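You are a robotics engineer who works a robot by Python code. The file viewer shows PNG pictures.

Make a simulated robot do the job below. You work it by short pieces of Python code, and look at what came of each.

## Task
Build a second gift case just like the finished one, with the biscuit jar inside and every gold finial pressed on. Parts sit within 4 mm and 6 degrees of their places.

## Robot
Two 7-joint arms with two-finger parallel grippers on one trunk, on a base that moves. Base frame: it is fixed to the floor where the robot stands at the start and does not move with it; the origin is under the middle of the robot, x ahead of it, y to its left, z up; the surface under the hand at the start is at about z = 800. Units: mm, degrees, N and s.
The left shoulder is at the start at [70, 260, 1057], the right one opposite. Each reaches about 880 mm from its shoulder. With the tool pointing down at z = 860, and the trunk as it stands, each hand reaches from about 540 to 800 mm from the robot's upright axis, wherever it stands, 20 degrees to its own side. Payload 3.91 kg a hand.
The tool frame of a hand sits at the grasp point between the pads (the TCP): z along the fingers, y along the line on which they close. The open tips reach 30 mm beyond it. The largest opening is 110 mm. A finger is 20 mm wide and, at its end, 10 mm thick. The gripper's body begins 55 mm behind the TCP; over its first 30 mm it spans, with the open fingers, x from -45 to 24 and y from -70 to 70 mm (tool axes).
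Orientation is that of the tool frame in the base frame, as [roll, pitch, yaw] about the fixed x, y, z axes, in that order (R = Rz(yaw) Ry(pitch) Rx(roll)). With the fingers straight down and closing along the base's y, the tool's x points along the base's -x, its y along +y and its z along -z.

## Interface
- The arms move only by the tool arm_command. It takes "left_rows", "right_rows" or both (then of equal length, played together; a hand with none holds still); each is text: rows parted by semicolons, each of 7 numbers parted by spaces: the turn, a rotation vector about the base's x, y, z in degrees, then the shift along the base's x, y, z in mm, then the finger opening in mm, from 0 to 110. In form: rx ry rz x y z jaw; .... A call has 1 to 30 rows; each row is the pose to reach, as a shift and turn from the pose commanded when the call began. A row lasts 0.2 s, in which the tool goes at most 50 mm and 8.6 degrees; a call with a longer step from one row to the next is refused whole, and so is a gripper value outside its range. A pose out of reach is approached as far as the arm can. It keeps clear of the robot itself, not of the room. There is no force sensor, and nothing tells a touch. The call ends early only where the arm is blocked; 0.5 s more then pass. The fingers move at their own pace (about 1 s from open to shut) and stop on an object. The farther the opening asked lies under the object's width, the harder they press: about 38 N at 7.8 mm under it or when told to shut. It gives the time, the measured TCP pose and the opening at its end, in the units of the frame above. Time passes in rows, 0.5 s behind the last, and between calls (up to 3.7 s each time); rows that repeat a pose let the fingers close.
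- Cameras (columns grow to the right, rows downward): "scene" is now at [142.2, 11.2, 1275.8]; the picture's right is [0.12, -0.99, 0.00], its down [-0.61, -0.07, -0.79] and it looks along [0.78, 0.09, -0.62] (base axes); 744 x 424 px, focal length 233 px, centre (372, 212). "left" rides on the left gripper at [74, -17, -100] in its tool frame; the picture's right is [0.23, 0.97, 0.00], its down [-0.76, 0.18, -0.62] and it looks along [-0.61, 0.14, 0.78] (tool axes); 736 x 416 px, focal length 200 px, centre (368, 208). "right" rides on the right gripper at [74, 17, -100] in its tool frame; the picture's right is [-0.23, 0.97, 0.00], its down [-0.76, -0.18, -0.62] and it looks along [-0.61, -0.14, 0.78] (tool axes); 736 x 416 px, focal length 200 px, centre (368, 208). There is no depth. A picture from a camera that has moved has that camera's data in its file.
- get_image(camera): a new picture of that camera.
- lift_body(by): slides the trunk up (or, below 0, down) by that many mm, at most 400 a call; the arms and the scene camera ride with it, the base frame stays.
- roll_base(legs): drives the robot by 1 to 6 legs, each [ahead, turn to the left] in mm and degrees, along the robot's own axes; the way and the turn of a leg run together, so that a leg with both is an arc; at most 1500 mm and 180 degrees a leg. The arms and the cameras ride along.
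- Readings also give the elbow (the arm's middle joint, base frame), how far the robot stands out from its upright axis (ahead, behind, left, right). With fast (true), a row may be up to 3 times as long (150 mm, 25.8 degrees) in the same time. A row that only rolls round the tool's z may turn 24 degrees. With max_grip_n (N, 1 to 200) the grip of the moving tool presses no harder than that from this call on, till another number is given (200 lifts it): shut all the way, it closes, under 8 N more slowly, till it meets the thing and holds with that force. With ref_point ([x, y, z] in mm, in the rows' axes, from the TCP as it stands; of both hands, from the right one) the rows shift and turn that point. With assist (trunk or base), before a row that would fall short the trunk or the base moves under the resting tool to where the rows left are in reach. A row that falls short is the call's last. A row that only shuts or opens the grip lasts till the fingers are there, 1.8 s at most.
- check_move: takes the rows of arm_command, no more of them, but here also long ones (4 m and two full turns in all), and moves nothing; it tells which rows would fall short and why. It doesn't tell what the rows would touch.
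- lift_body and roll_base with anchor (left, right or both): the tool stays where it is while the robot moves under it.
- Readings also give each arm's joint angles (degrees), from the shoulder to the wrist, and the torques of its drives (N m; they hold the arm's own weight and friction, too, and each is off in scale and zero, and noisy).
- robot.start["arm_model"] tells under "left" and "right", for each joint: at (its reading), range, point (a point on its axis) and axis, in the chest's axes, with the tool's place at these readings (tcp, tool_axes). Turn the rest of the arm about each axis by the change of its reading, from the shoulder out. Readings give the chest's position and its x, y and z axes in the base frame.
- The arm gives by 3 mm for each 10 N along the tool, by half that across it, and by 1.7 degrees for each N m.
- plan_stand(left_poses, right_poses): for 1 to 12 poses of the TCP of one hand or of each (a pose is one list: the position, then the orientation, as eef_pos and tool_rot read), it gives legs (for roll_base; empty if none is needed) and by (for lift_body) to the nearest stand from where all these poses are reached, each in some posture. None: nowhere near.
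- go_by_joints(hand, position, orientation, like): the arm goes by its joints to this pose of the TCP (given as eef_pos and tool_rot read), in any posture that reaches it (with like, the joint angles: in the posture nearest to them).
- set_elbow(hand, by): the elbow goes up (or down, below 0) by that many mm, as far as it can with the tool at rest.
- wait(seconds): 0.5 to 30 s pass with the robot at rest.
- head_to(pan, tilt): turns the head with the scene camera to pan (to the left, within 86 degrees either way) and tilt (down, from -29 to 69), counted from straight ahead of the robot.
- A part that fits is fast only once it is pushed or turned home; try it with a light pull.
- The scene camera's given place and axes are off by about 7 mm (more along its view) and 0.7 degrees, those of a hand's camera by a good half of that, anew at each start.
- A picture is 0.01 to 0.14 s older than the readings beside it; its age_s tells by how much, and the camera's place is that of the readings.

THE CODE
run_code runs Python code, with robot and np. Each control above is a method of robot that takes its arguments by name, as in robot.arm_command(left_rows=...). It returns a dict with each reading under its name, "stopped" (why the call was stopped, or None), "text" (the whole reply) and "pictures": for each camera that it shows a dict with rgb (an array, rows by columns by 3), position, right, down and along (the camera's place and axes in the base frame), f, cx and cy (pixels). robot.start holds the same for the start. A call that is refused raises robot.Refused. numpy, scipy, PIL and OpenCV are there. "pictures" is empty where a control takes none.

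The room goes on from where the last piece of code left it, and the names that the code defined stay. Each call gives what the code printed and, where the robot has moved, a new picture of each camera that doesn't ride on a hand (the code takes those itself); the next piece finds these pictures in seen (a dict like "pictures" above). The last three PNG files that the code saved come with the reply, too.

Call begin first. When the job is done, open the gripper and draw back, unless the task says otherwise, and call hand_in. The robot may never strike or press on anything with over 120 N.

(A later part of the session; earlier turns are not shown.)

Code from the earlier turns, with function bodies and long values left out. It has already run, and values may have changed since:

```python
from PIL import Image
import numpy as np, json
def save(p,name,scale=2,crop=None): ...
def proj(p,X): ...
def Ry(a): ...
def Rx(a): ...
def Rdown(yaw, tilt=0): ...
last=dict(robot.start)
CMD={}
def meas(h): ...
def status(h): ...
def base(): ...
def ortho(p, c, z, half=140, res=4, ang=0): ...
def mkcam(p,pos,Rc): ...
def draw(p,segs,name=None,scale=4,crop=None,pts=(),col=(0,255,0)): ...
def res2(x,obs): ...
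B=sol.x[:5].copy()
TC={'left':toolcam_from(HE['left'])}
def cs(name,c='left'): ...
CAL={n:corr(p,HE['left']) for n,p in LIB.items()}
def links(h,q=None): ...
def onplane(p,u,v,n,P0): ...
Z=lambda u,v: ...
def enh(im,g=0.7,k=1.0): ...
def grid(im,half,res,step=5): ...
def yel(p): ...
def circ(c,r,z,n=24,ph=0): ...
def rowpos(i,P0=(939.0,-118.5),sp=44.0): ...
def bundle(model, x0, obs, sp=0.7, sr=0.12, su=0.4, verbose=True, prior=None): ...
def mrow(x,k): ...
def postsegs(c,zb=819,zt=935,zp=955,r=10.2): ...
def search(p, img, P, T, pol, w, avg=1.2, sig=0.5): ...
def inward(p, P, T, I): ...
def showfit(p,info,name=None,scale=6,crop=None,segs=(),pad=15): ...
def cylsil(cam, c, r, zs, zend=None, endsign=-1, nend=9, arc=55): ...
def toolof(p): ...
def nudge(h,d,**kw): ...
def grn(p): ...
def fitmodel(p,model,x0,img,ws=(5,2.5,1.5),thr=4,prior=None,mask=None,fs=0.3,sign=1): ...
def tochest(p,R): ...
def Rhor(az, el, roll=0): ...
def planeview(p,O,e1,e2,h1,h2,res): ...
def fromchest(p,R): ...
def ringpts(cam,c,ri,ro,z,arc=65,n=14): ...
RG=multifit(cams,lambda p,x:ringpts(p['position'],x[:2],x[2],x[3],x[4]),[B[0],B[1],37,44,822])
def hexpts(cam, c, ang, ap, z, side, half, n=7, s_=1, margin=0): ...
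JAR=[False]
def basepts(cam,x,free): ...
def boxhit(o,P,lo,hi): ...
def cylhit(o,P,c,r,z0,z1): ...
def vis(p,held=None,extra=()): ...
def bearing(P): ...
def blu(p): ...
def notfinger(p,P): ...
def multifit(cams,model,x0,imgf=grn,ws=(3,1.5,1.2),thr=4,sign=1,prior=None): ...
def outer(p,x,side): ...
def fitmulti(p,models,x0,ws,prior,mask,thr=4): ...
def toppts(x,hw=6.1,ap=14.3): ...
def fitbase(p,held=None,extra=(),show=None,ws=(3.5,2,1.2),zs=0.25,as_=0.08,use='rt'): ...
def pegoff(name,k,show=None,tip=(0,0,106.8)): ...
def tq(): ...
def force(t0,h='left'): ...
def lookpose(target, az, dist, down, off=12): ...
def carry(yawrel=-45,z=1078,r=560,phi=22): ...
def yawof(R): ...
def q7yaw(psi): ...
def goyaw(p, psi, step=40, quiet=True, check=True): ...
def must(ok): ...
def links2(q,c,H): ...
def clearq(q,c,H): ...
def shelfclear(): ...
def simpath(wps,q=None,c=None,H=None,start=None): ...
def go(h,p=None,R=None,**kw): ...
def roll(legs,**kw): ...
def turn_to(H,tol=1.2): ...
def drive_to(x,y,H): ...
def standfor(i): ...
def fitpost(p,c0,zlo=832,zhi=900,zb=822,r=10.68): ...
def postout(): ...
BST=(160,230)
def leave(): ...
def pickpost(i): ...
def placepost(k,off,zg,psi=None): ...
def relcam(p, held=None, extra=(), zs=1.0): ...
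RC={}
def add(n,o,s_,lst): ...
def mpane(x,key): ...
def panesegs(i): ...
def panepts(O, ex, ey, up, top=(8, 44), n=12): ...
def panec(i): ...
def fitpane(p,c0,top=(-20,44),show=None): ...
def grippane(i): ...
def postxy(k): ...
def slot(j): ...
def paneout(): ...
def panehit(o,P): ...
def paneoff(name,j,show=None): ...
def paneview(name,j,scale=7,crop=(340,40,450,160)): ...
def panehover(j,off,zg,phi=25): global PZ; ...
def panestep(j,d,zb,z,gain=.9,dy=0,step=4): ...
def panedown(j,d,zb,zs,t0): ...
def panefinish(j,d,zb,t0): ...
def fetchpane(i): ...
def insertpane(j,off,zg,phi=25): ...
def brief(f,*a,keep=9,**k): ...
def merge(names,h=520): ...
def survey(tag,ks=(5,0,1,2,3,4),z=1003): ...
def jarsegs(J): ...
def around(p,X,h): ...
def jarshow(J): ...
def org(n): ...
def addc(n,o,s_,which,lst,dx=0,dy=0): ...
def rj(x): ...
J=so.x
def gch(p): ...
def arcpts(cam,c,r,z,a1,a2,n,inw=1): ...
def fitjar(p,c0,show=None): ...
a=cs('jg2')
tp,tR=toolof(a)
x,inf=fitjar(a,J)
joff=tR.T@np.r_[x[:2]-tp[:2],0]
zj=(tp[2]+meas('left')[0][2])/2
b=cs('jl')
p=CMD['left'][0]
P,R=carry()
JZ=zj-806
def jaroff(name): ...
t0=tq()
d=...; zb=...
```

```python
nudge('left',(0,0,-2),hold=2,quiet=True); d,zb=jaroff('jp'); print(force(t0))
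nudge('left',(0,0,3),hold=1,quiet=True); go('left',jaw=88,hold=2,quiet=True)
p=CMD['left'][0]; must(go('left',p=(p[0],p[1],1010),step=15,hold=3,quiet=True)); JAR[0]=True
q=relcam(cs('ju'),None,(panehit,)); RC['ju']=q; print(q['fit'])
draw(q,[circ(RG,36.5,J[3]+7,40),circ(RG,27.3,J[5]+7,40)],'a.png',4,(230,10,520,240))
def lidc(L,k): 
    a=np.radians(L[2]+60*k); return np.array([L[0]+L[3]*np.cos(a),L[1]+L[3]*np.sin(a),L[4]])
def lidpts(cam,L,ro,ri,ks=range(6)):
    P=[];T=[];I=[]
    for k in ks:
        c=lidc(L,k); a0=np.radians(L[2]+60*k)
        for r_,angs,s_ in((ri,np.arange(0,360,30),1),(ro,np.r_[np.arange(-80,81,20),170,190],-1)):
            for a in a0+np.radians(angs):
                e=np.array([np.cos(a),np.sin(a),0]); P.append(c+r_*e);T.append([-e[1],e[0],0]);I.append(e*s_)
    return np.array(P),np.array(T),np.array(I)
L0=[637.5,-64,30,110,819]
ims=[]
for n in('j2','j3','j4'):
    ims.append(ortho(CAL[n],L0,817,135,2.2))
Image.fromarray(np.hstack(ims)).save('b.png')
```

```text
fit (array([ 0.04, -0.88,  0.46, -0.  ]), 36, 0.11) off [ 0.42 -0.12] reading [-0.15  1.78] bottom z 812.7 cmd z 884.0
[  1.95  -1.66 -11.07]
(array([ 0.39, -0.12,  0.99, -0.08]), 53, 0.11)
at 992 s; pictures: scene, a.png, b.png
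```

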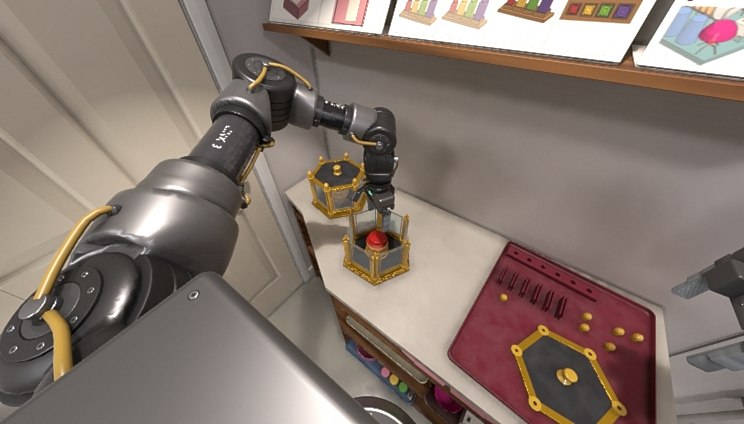

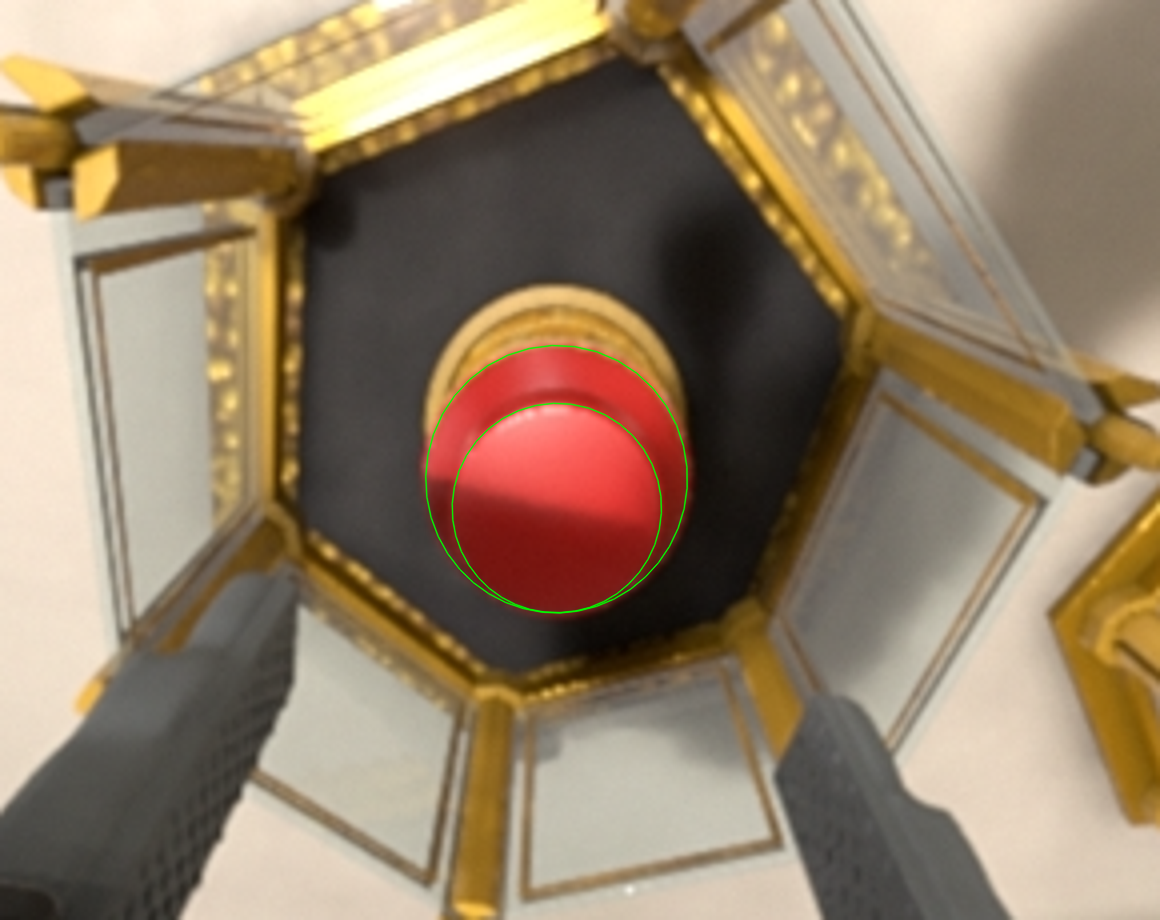

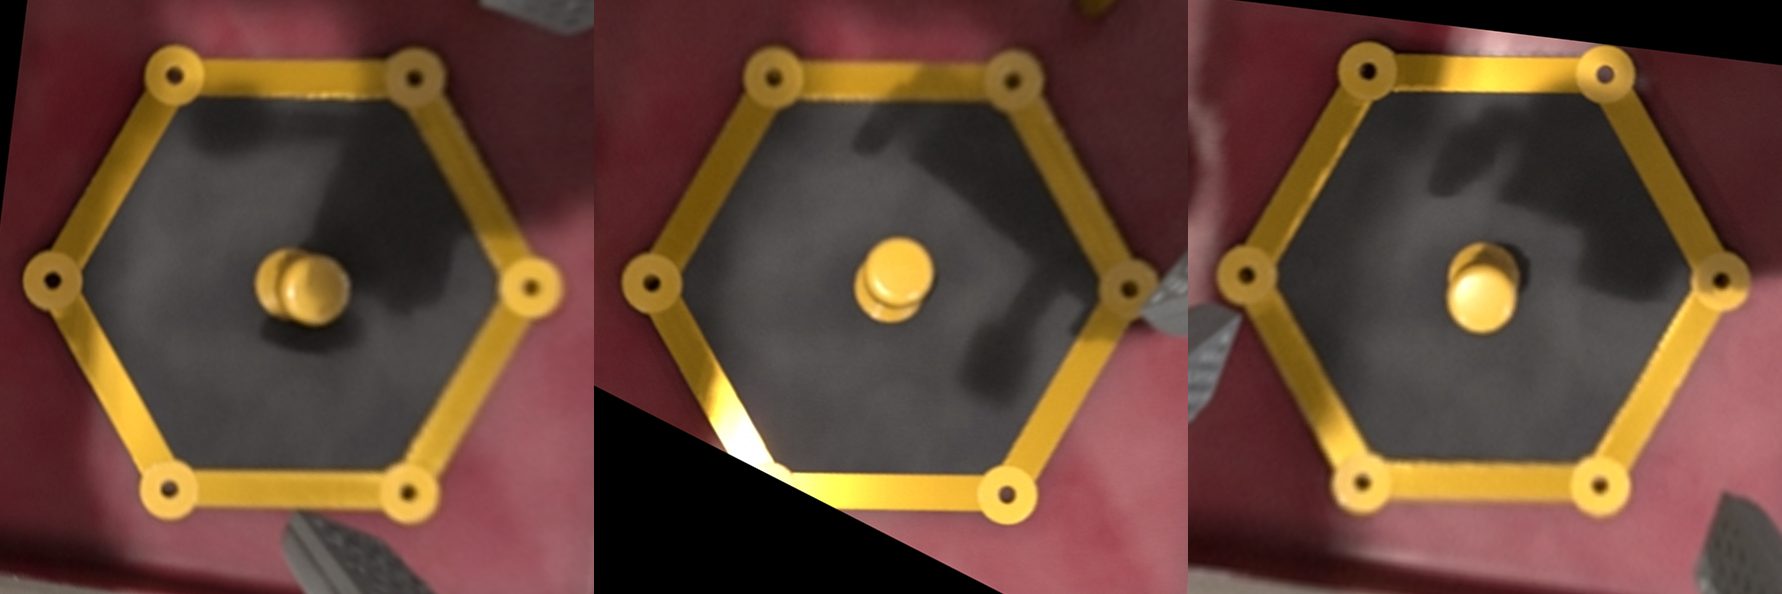

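```python
def fitlid(p,L,held=None,show=None,zs=.6,ws=(4,2,1.2),free_r=False,mask=None):
    m=lambda x:lidpts(p['position'],[x[0],x[1],x[2],109.9,x[3]],x[4],x[5])
    pr=lambda x:[(x[3]-L[4])*.15/zs,(x[4]-LRO)*(.1 if free_r else 1),(x[5]-LRI)*(.1 if free_r else 1)]
    x,inf=fitmulti(p,[(m,grn(p),1)],[L[0],L[1],L[2],L[4],LRO,LRI],ws,pr,mask or vis(p,held))
    if show: showfit(p,inf,show,4)
    return np.array([x[0],x[1],x[2],109.9,x[3]]),x[4:],inf
LRO,LRI=13.5,4.3
L0=np.array([643.5,-62,29.3,109.9,813.5]); Ls=[]
for n in('j2','j3','j4','j0','j1'):
    L,rr,inf=fitlid(CAL[n],L0,zs=10,free_r=True); print(n,L,rr,inf['n'],inf['mad']); Ls.append(L)
L0=np.mean(Ls[:3],0); print(L0)
ims=[]
for n in('pn2','pn1','b0','j0','pn0','pt1'):
    p=CAL[n]; O=np.array([L0[0],L0[1],L0[4]+15]); uv=proj(p,O)
    if not(10<uv[0]<726 and 10<uv[1]<400): continue
    d=O-p['position']; el=np.degrees(np.arctan2(-d[2],np.hypot(*d[:2]))); d[2]=0; d/=np.linalg.norm(d); print(n,el)
    ims.append(grid(planeview(p,O,np.cross(d,[0,0,1]),[0,0,-1],40,40,6),40,6))
Image.fromarray(np.hstack(ims)).save('a.png')
p=CAL['w1']; draw(p,[],'b.png',8,(500,30,736,250));
```

```text
j2 [643.08 -62.83  29.23 109.9  813.73] [13.93  3.28] 114 0.18
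j3 [643.1  -64.26  29.24 109.9  813.76] [13.9  3.4] 94 0.11
j4 [644.47 -63.4   29.28 109.9  812.15] [13.9   3.25] 132 0.12
j0 [643.72 -62.44  29.3  109.9  812.33] [13.99  3.56] 72 0.11
j1 [644.23 -62.98  29.21 109.9  812.84] [14.26  2.83] 79 0.09
[643.55 -63.5   29.25 109.9  813.21]
pn2 34.334345146952245
pn1 42.717311142411106
j0 53.24845051286552
pt1 38.21588367951982
at 992 s; pictures: a.png, b.png
```

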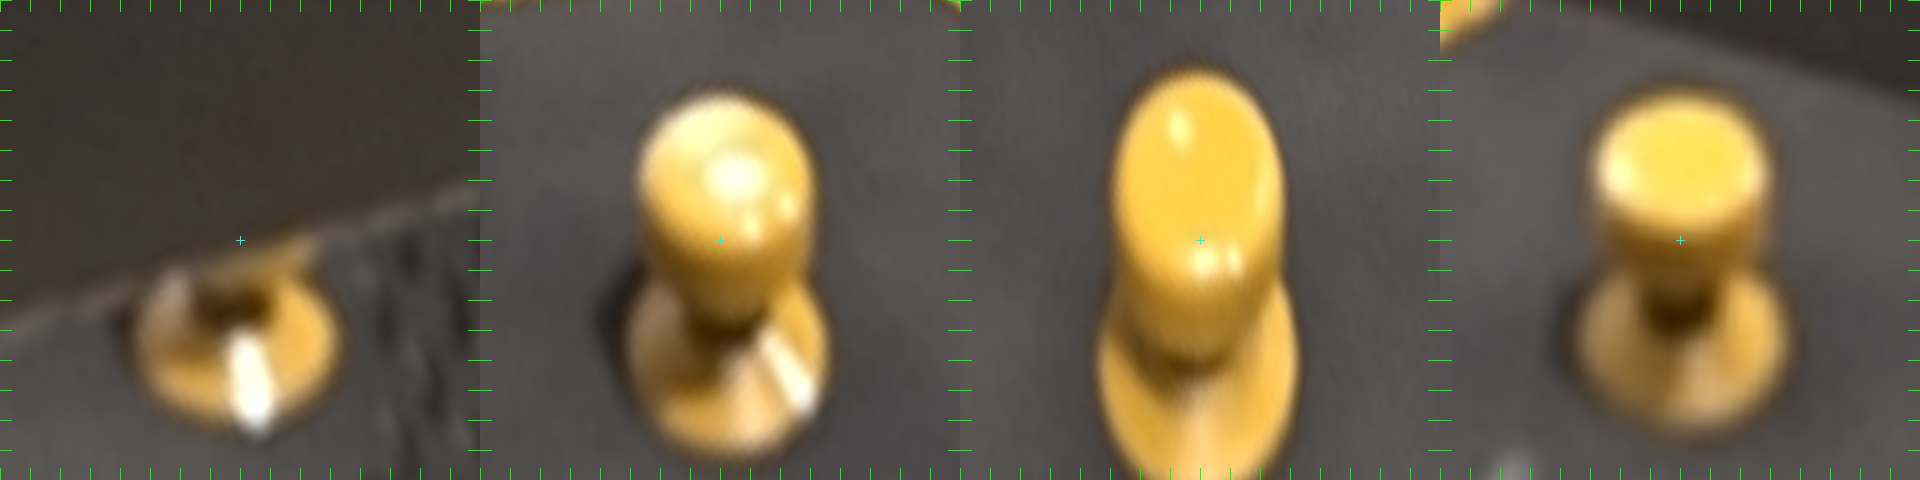

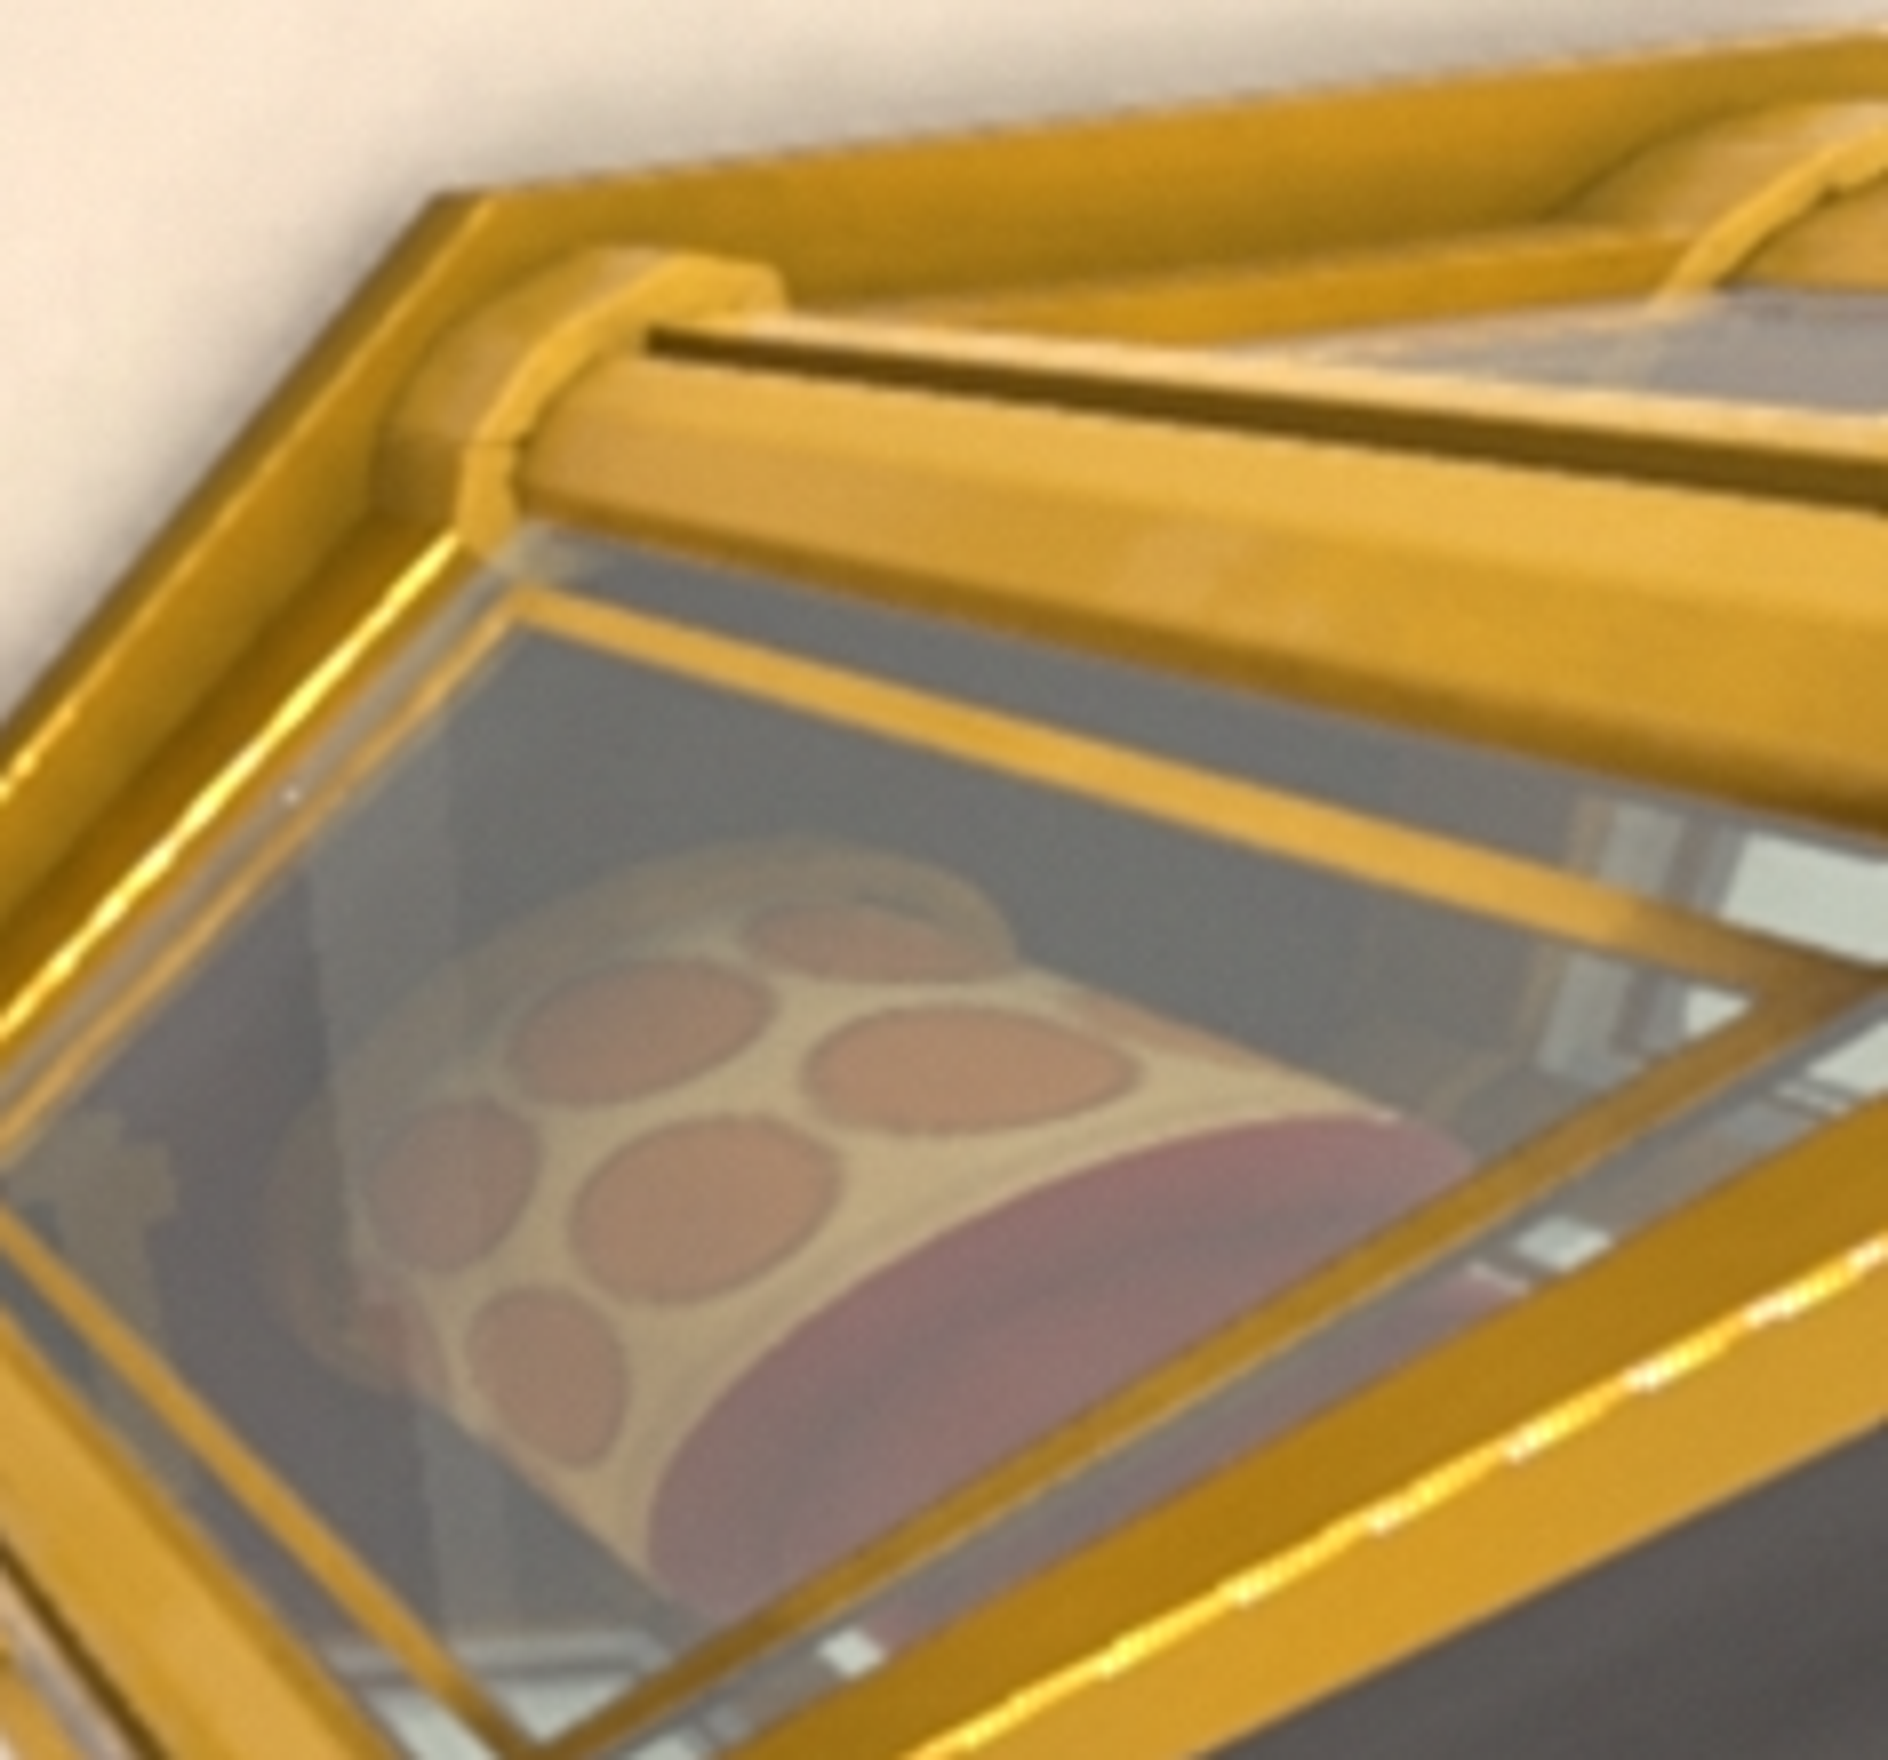

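```python
LRO,LRI=13.9,3.35
go('left',jaw=50,quiet=True); leave(); drive_to(135,20,-37)
YL=-76.75
goyaw((L0[0],L0[1],930),YL,step=30); go('left',hold=3,quiet=True); print(shelfclear())
knob=lambda o,P:cylhit(o,P,L0,20,813,842)
for z in(880,849,None):
    a=cs('lg'); tp,tR=toolof(a); L,rr,inf=fitlid(a,L0,show='a.png',mask=vis(a,None,(knob,))); d=L[:2]-tp[:2]; print(L,rr,inf['n'],inf['mad'],d,tp[2])
    assert np.linalg.norm(L[:2]-L0[:2])<4
    if z: must(go('left',p=CMD['left'][0]+[d[0]*.85,d[1]*.85,z-tp[2]],step=10,hold=3,quiet=True))
save(a,'a.png')
```

```text
stand (array([ 131.4,   17.4, 1313.5]), np.float64(-37.519681904113824)) shelf 50
52
[643.06 -63.03  29.16 109.9  812.96] [13.8  3.7] 94 0.19 [ 2.28 -0.79] 929.0206683395331
[642.93 -63.3   29.23 109.9  813.97] [13.75  3.82] 60 0.18 [-2.1   0.11] 882.8836329998016
[643.84 -62.19  29.16 109.9  813.7 ] [13.7   3.77] 51 0.21 [0.16 1.77] 849.6282753372652
at 1010 s; pictures: scene, a.png
```

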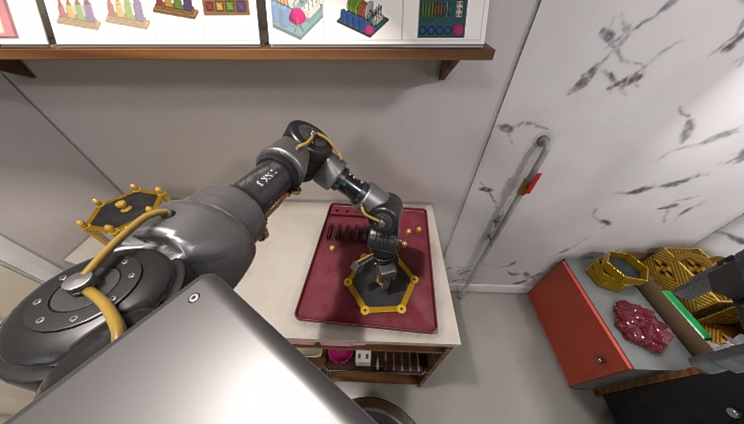

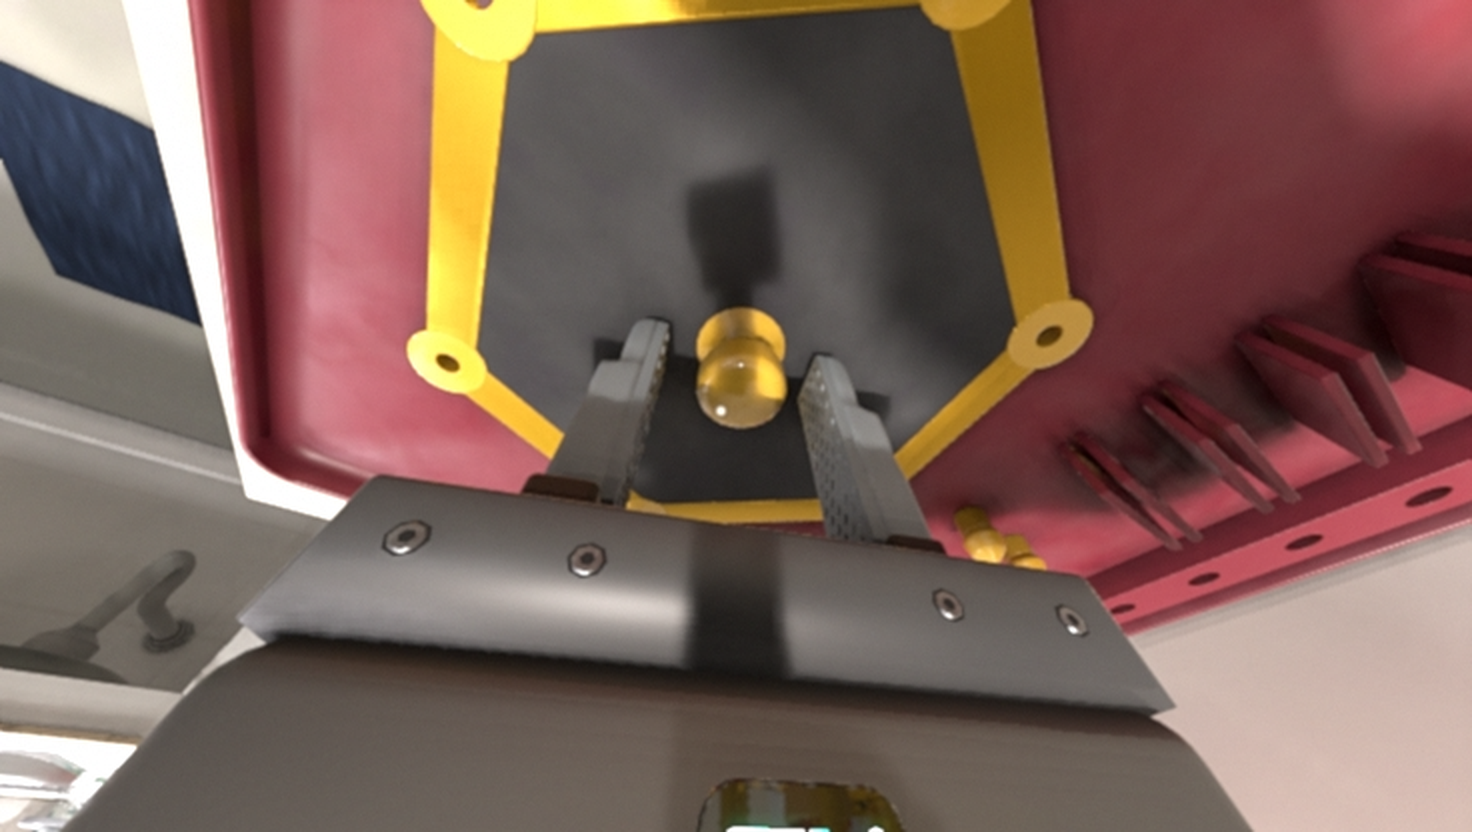

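```python
must(nudge('left',[0.7*d[0],0.7*d[1],0],hold=2))
p=cs('lg1'); L,rr,inf=fitlid(p,L0,show='b.png'); tp,tR=toolof(p)
print(L,rr,inf['n'],inf['mad'],'tool',tp,'off',L[:2]-tp[:2], 'lid top z_tool',tp[2]-L[4])
save(p,'a.png',2)
```

```text
left pos [643.9, -63.1, 847.1] err [ 0.08 -0.27  0.  ] [-0.02  0.1  -0.25] gap 49.9 q [82.9, 30.5, -124.1, 101.7, -53.8, -13.2, 119.5] stop None
[643.77 -63.25  29.15 109.9  813.  ] [13.77  3.83] 53 0.17 tool [643.65 -63.6  847.58] off [0.12 0.35] lid top z_tool 34.58429084844829
at 1011 s; pictures: scene, b.png, a.png
```

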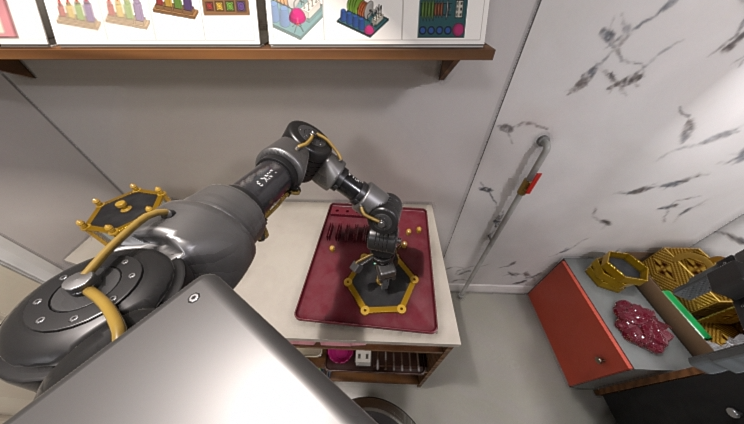

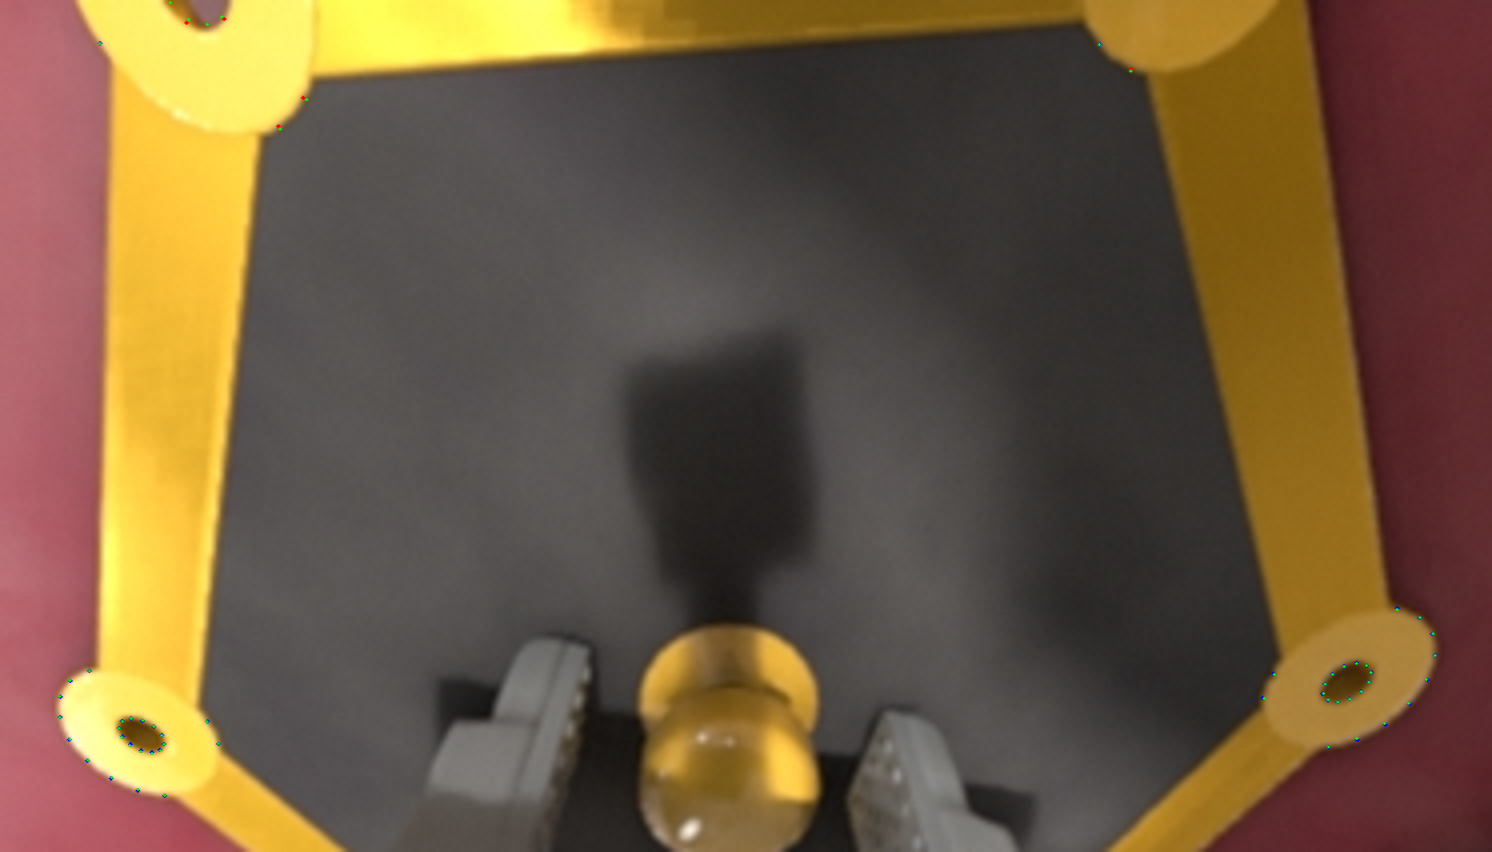

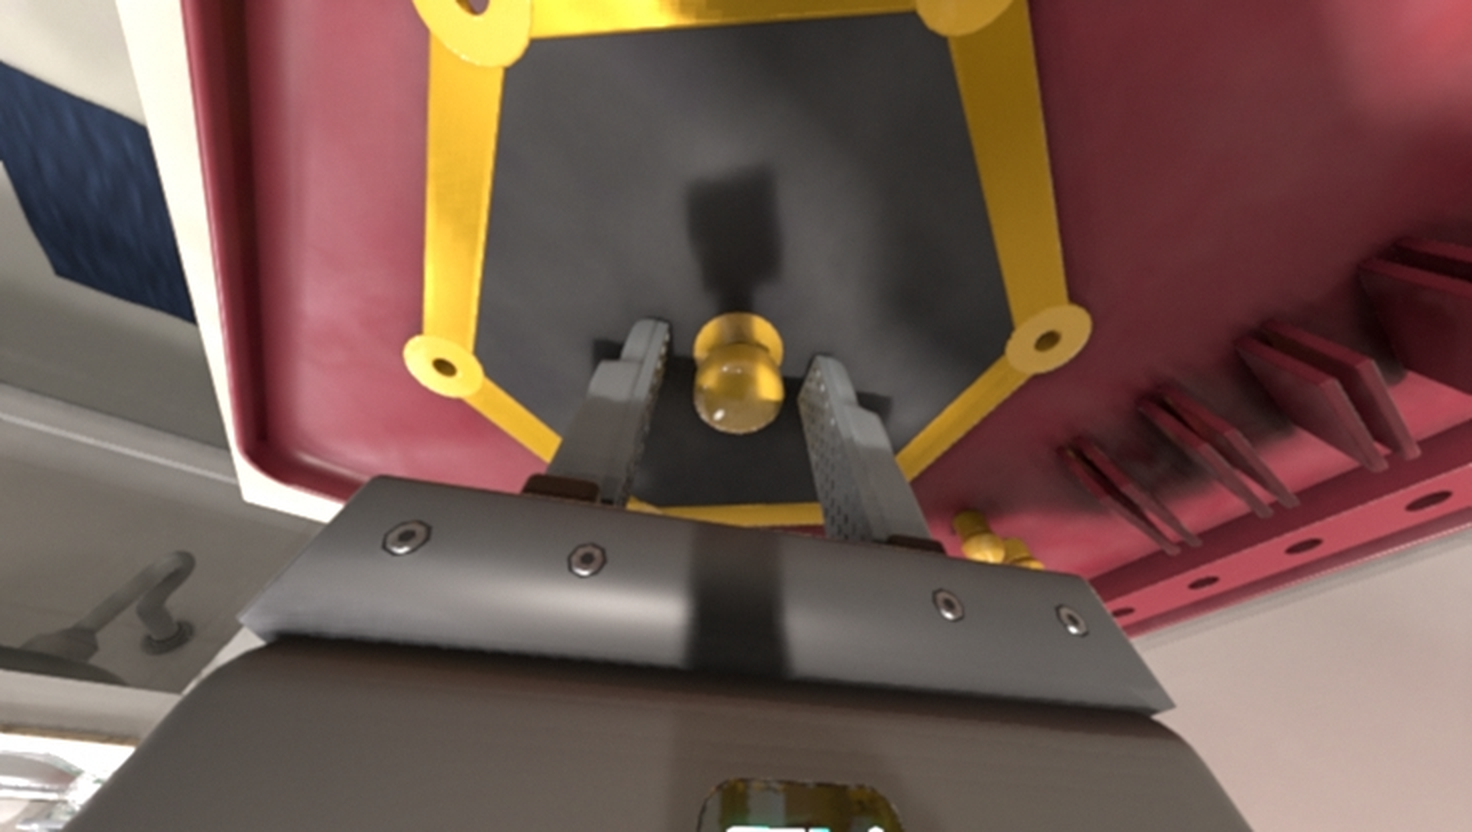

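```python
must(nudge('left',[0,0,2],hold=2))
p=cs('lg2'); L,rr,inf=fitlid(p,L0); tp,tR=toolof(p)
print(L,rr,inf['n'],inf['mad'],'tool',tp,'off',L[:2]-tp[:2], 'lid top z_tool',tp[2]-L[4])
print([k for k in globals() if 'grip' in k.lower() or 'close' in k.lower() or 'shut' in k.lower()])
must(go('left',jaw=0,hold=3,max_grip_n=200))
p=cs('lg3'); L,rr,inf=fitlid(p,L0); tp,tR=toolof(p)
print(L,rr,inf['n'],inf['mad'],'tool',tp,'off',L[:2]-tp[:2], 'lid top z_tool',tp[2]-L[4])
save(p,'a.png',2)
```

```text
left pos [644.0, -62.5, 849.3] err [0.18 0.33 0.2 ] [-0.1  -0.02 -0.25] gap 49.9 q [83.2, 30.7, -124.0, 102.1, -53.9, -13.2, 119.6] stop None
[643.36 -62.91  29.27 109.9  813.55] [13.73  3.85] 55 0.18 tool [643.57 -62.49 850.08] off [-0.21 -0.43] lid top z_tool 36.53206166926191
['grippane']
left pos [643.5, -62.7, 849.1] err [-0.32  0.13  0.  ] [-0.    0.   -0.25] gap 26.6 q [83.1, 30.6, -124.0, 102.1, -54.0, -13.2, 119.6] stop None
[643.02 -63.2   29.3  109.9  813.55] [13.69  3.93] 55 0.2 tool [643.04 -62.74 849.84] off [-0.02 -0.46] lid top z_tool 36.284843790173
at 1013 s; pictures: scene, a.png
```

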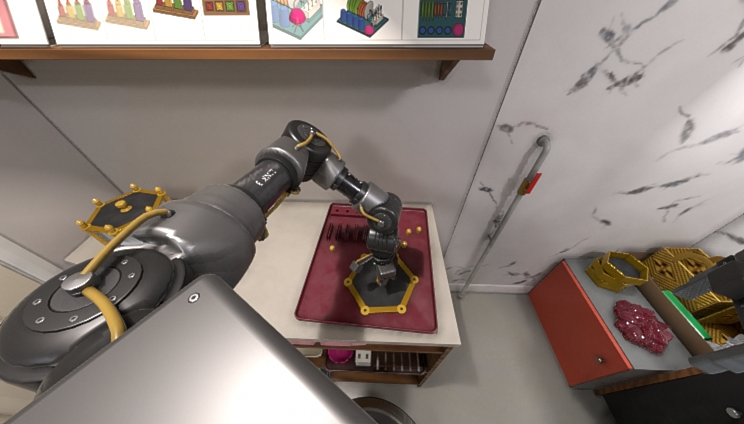

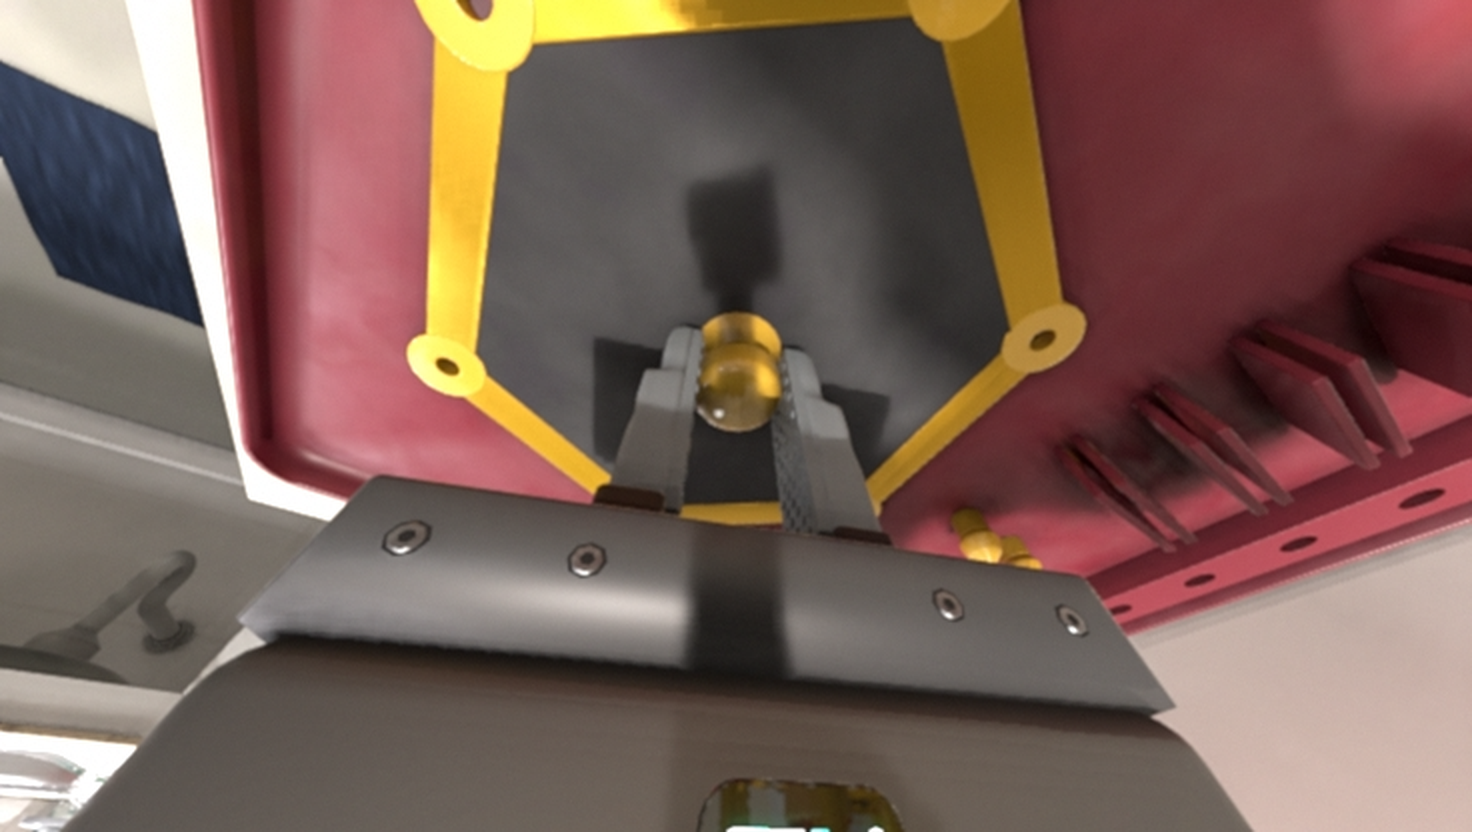

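```python
def heldcam(p):
    t,Rt=TC[p['cam']]; q=mkcam(p,Rdown(0)@t,Rdown(0)@Rt); return q
def lid6(p,x0=None,show=None):
    # lid in the hand's level frame: dx,dy,dz,ang,tilt about x, tilt about y
    q=heldcam(p); q['gap']=26.6
    tp,tR=toolof(q); o=TC['left'][0]; g=13.3
    def mask(P):
        Q=(P-tp)@tR; return ~(boxhit(o,Q,(-13,g-3,-60),(13,g+19,34))|boxhit(o,Q,(-13,-g-19,-60),(13,-g+3,34))|boxhit(o,Q,(-48,-75,-200),(27,75,-50)))
    def m(x):
        P,T,I=lidpts(None,[0,0,x[3],109.9,0],13.75,3.88); Rr=Ry(x[5])@Rx(x[4])
        return P@Rr.T+x[:3],T@Rr.T,I@Rr.T
    x0=np.array(x0 if x0 is not None else [0,0,-36.3,29.3-YL,0,0.])
    x,inf=fitmulti(q,[(m,grn(q),1)],x0,(4,2,1.2),lambda x:[(x[2]+36.3)*.1,x[4]*.05,x[5]*.05],mask)
    if show: showfit(q,inf,show,3)
    return x,inf['n'],inf['mad']
try: Rx
except NameError:
    def Rx(a): a=np.radians(a); return np.array([[1,0,0],[0,np.cos(a),-np.sin(a)],[0,np.sin(a),np.cos(a)]])
print(lid6(CAL['lg3']))
must(nudge('left',[0,0,12],step=4,hold=2))
p=cs('lg4'); print(lid6(p))
must(nudge('left',[0,0,50],step=15,hold=2))
p=cs('lg5'); print(lid6(p,show='b.png')); save(p,'a.png',2)
```

```text
(array([  0.48,  -0.55, -36.35, 106.27,   0.55,  -0.68]), 54, 0.13)
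left pos [643.1, -64.3, 861.4] err [-0.72 -1.47  0.3 ] [-0.    0.   -0.25] gap 26.6 q [84.4, 31.0, -123.4, 103.6, -55.3, -12.8, 120.7] stop None
(array([  0.45,  -0.48, -36.31, 106.24,   0.42,  -0.41]), 55, 0.16)
left pos [643.2, -62.4, 911.0] err [-0.62  0.43 -0.1 ] [-0.02  0.1  -0.25] gap 26.6 q [89.9, 33.0, -121.1, 109.7, -60.3, -10.2, 124.6] stop None
(array([  0.55,  -0.55, -36.43, 106.3 ,   0.63,  -0.58]), 52, 0.11)
at 1016 s; pictures: scene, b.png, a.png
```

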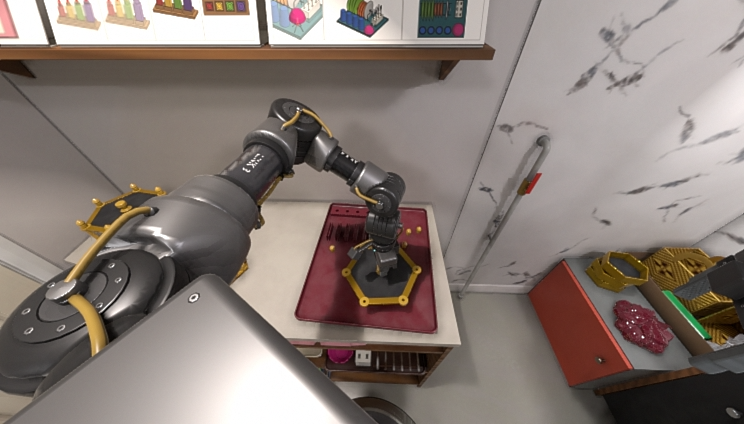

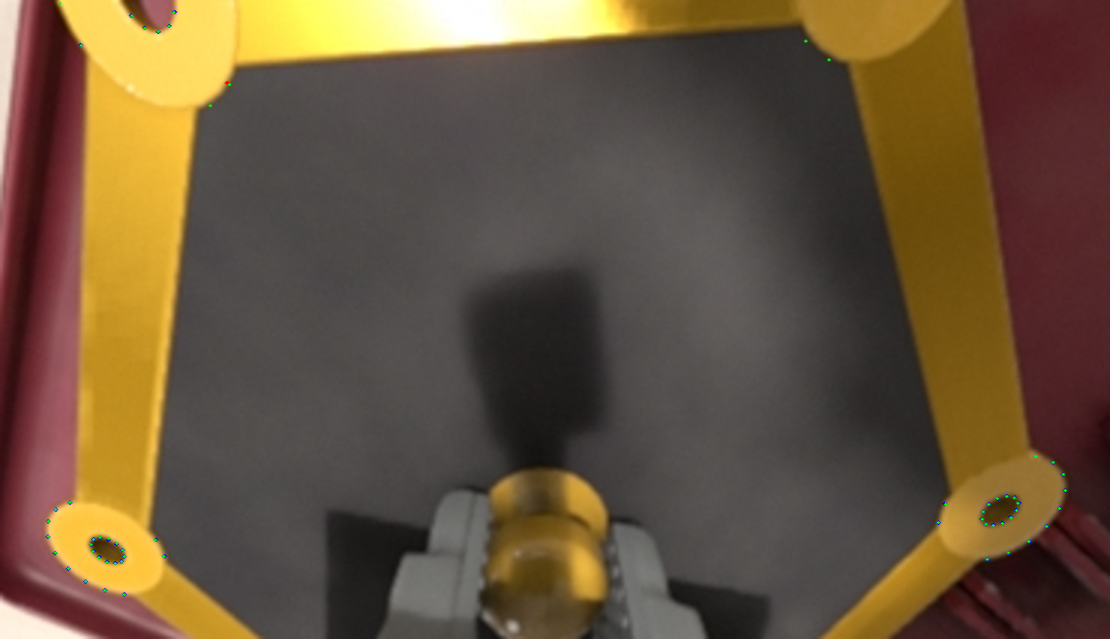

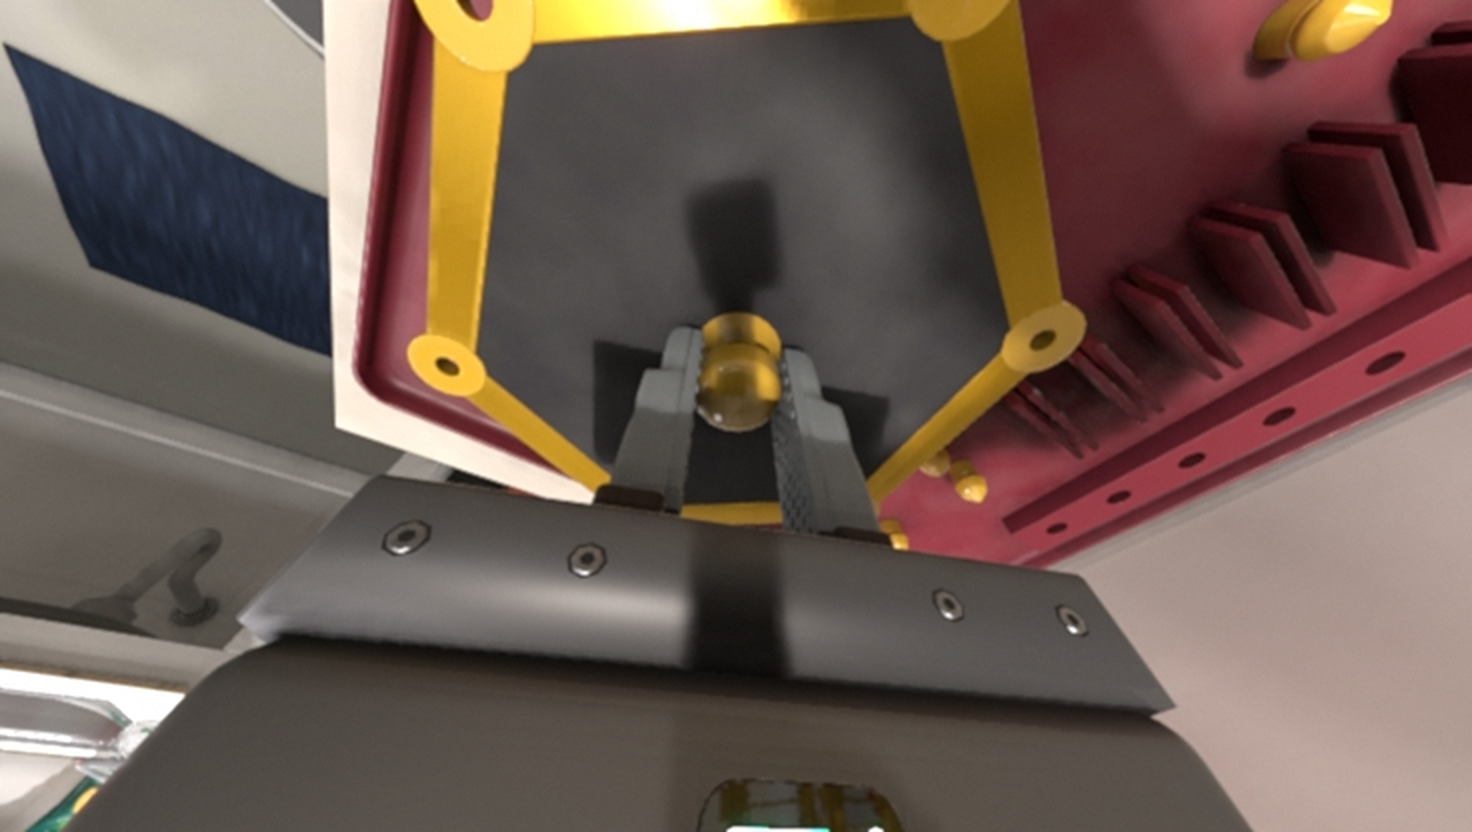

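```python
p0=CMD['left'][0]; must(go('left',p=(p0[0],p0[1],1040),step=25,quiet=True))
P,R=carry(); print(P); goyaw(P,base()[1]-45,step=25)
print('shelf',shelfclear(), lid6(cs('lg6')))
drive_to(160,230,0)
p=cs('lg7'); print(lid6(p)); save(p,'a.png',2); status('left'); print(CMD)
```

```text
[ 672.45 -132.7  1078.  ]
shelf 49 (array([  0.35,  -0.22, -36.44, 106.17,   0.05,   0.46]), 45, 0.16)
stand (array([ 162.2,  233. , 1314.4]), np.float64(-1.1001637975351548)) shelf 115
(array([  0.35,  -0.25, -36.47, 106.23,  -0.01,   0.5 ]), 42, 0.18)
left pos [683.7, 434.3, 1078.1] err [0. 0. 0.] [0. 0. 0.] gap 26.6 q [108.8, 27.3, -115.0, 104.6, -70.3, 12.2, 120.5] stop None
{'left': (array([ 683.7,  434.3, 1078.1]), array([[-0.69,  0.72, -0.  ],
       [ 0.72,  0.69, -0.  ],
       [ 0.  , -0.  , -1.  ]])), 'right': (array([ 654.2,  -43. , 1174.7]), array([[-0.02, -1.  ,  0.  ],
       [-1.  ,  0.02,  0.  ],
       [-0.  , -0.  , -1.  ]]))}
at 1029 s; pictures: scene, a.png
```

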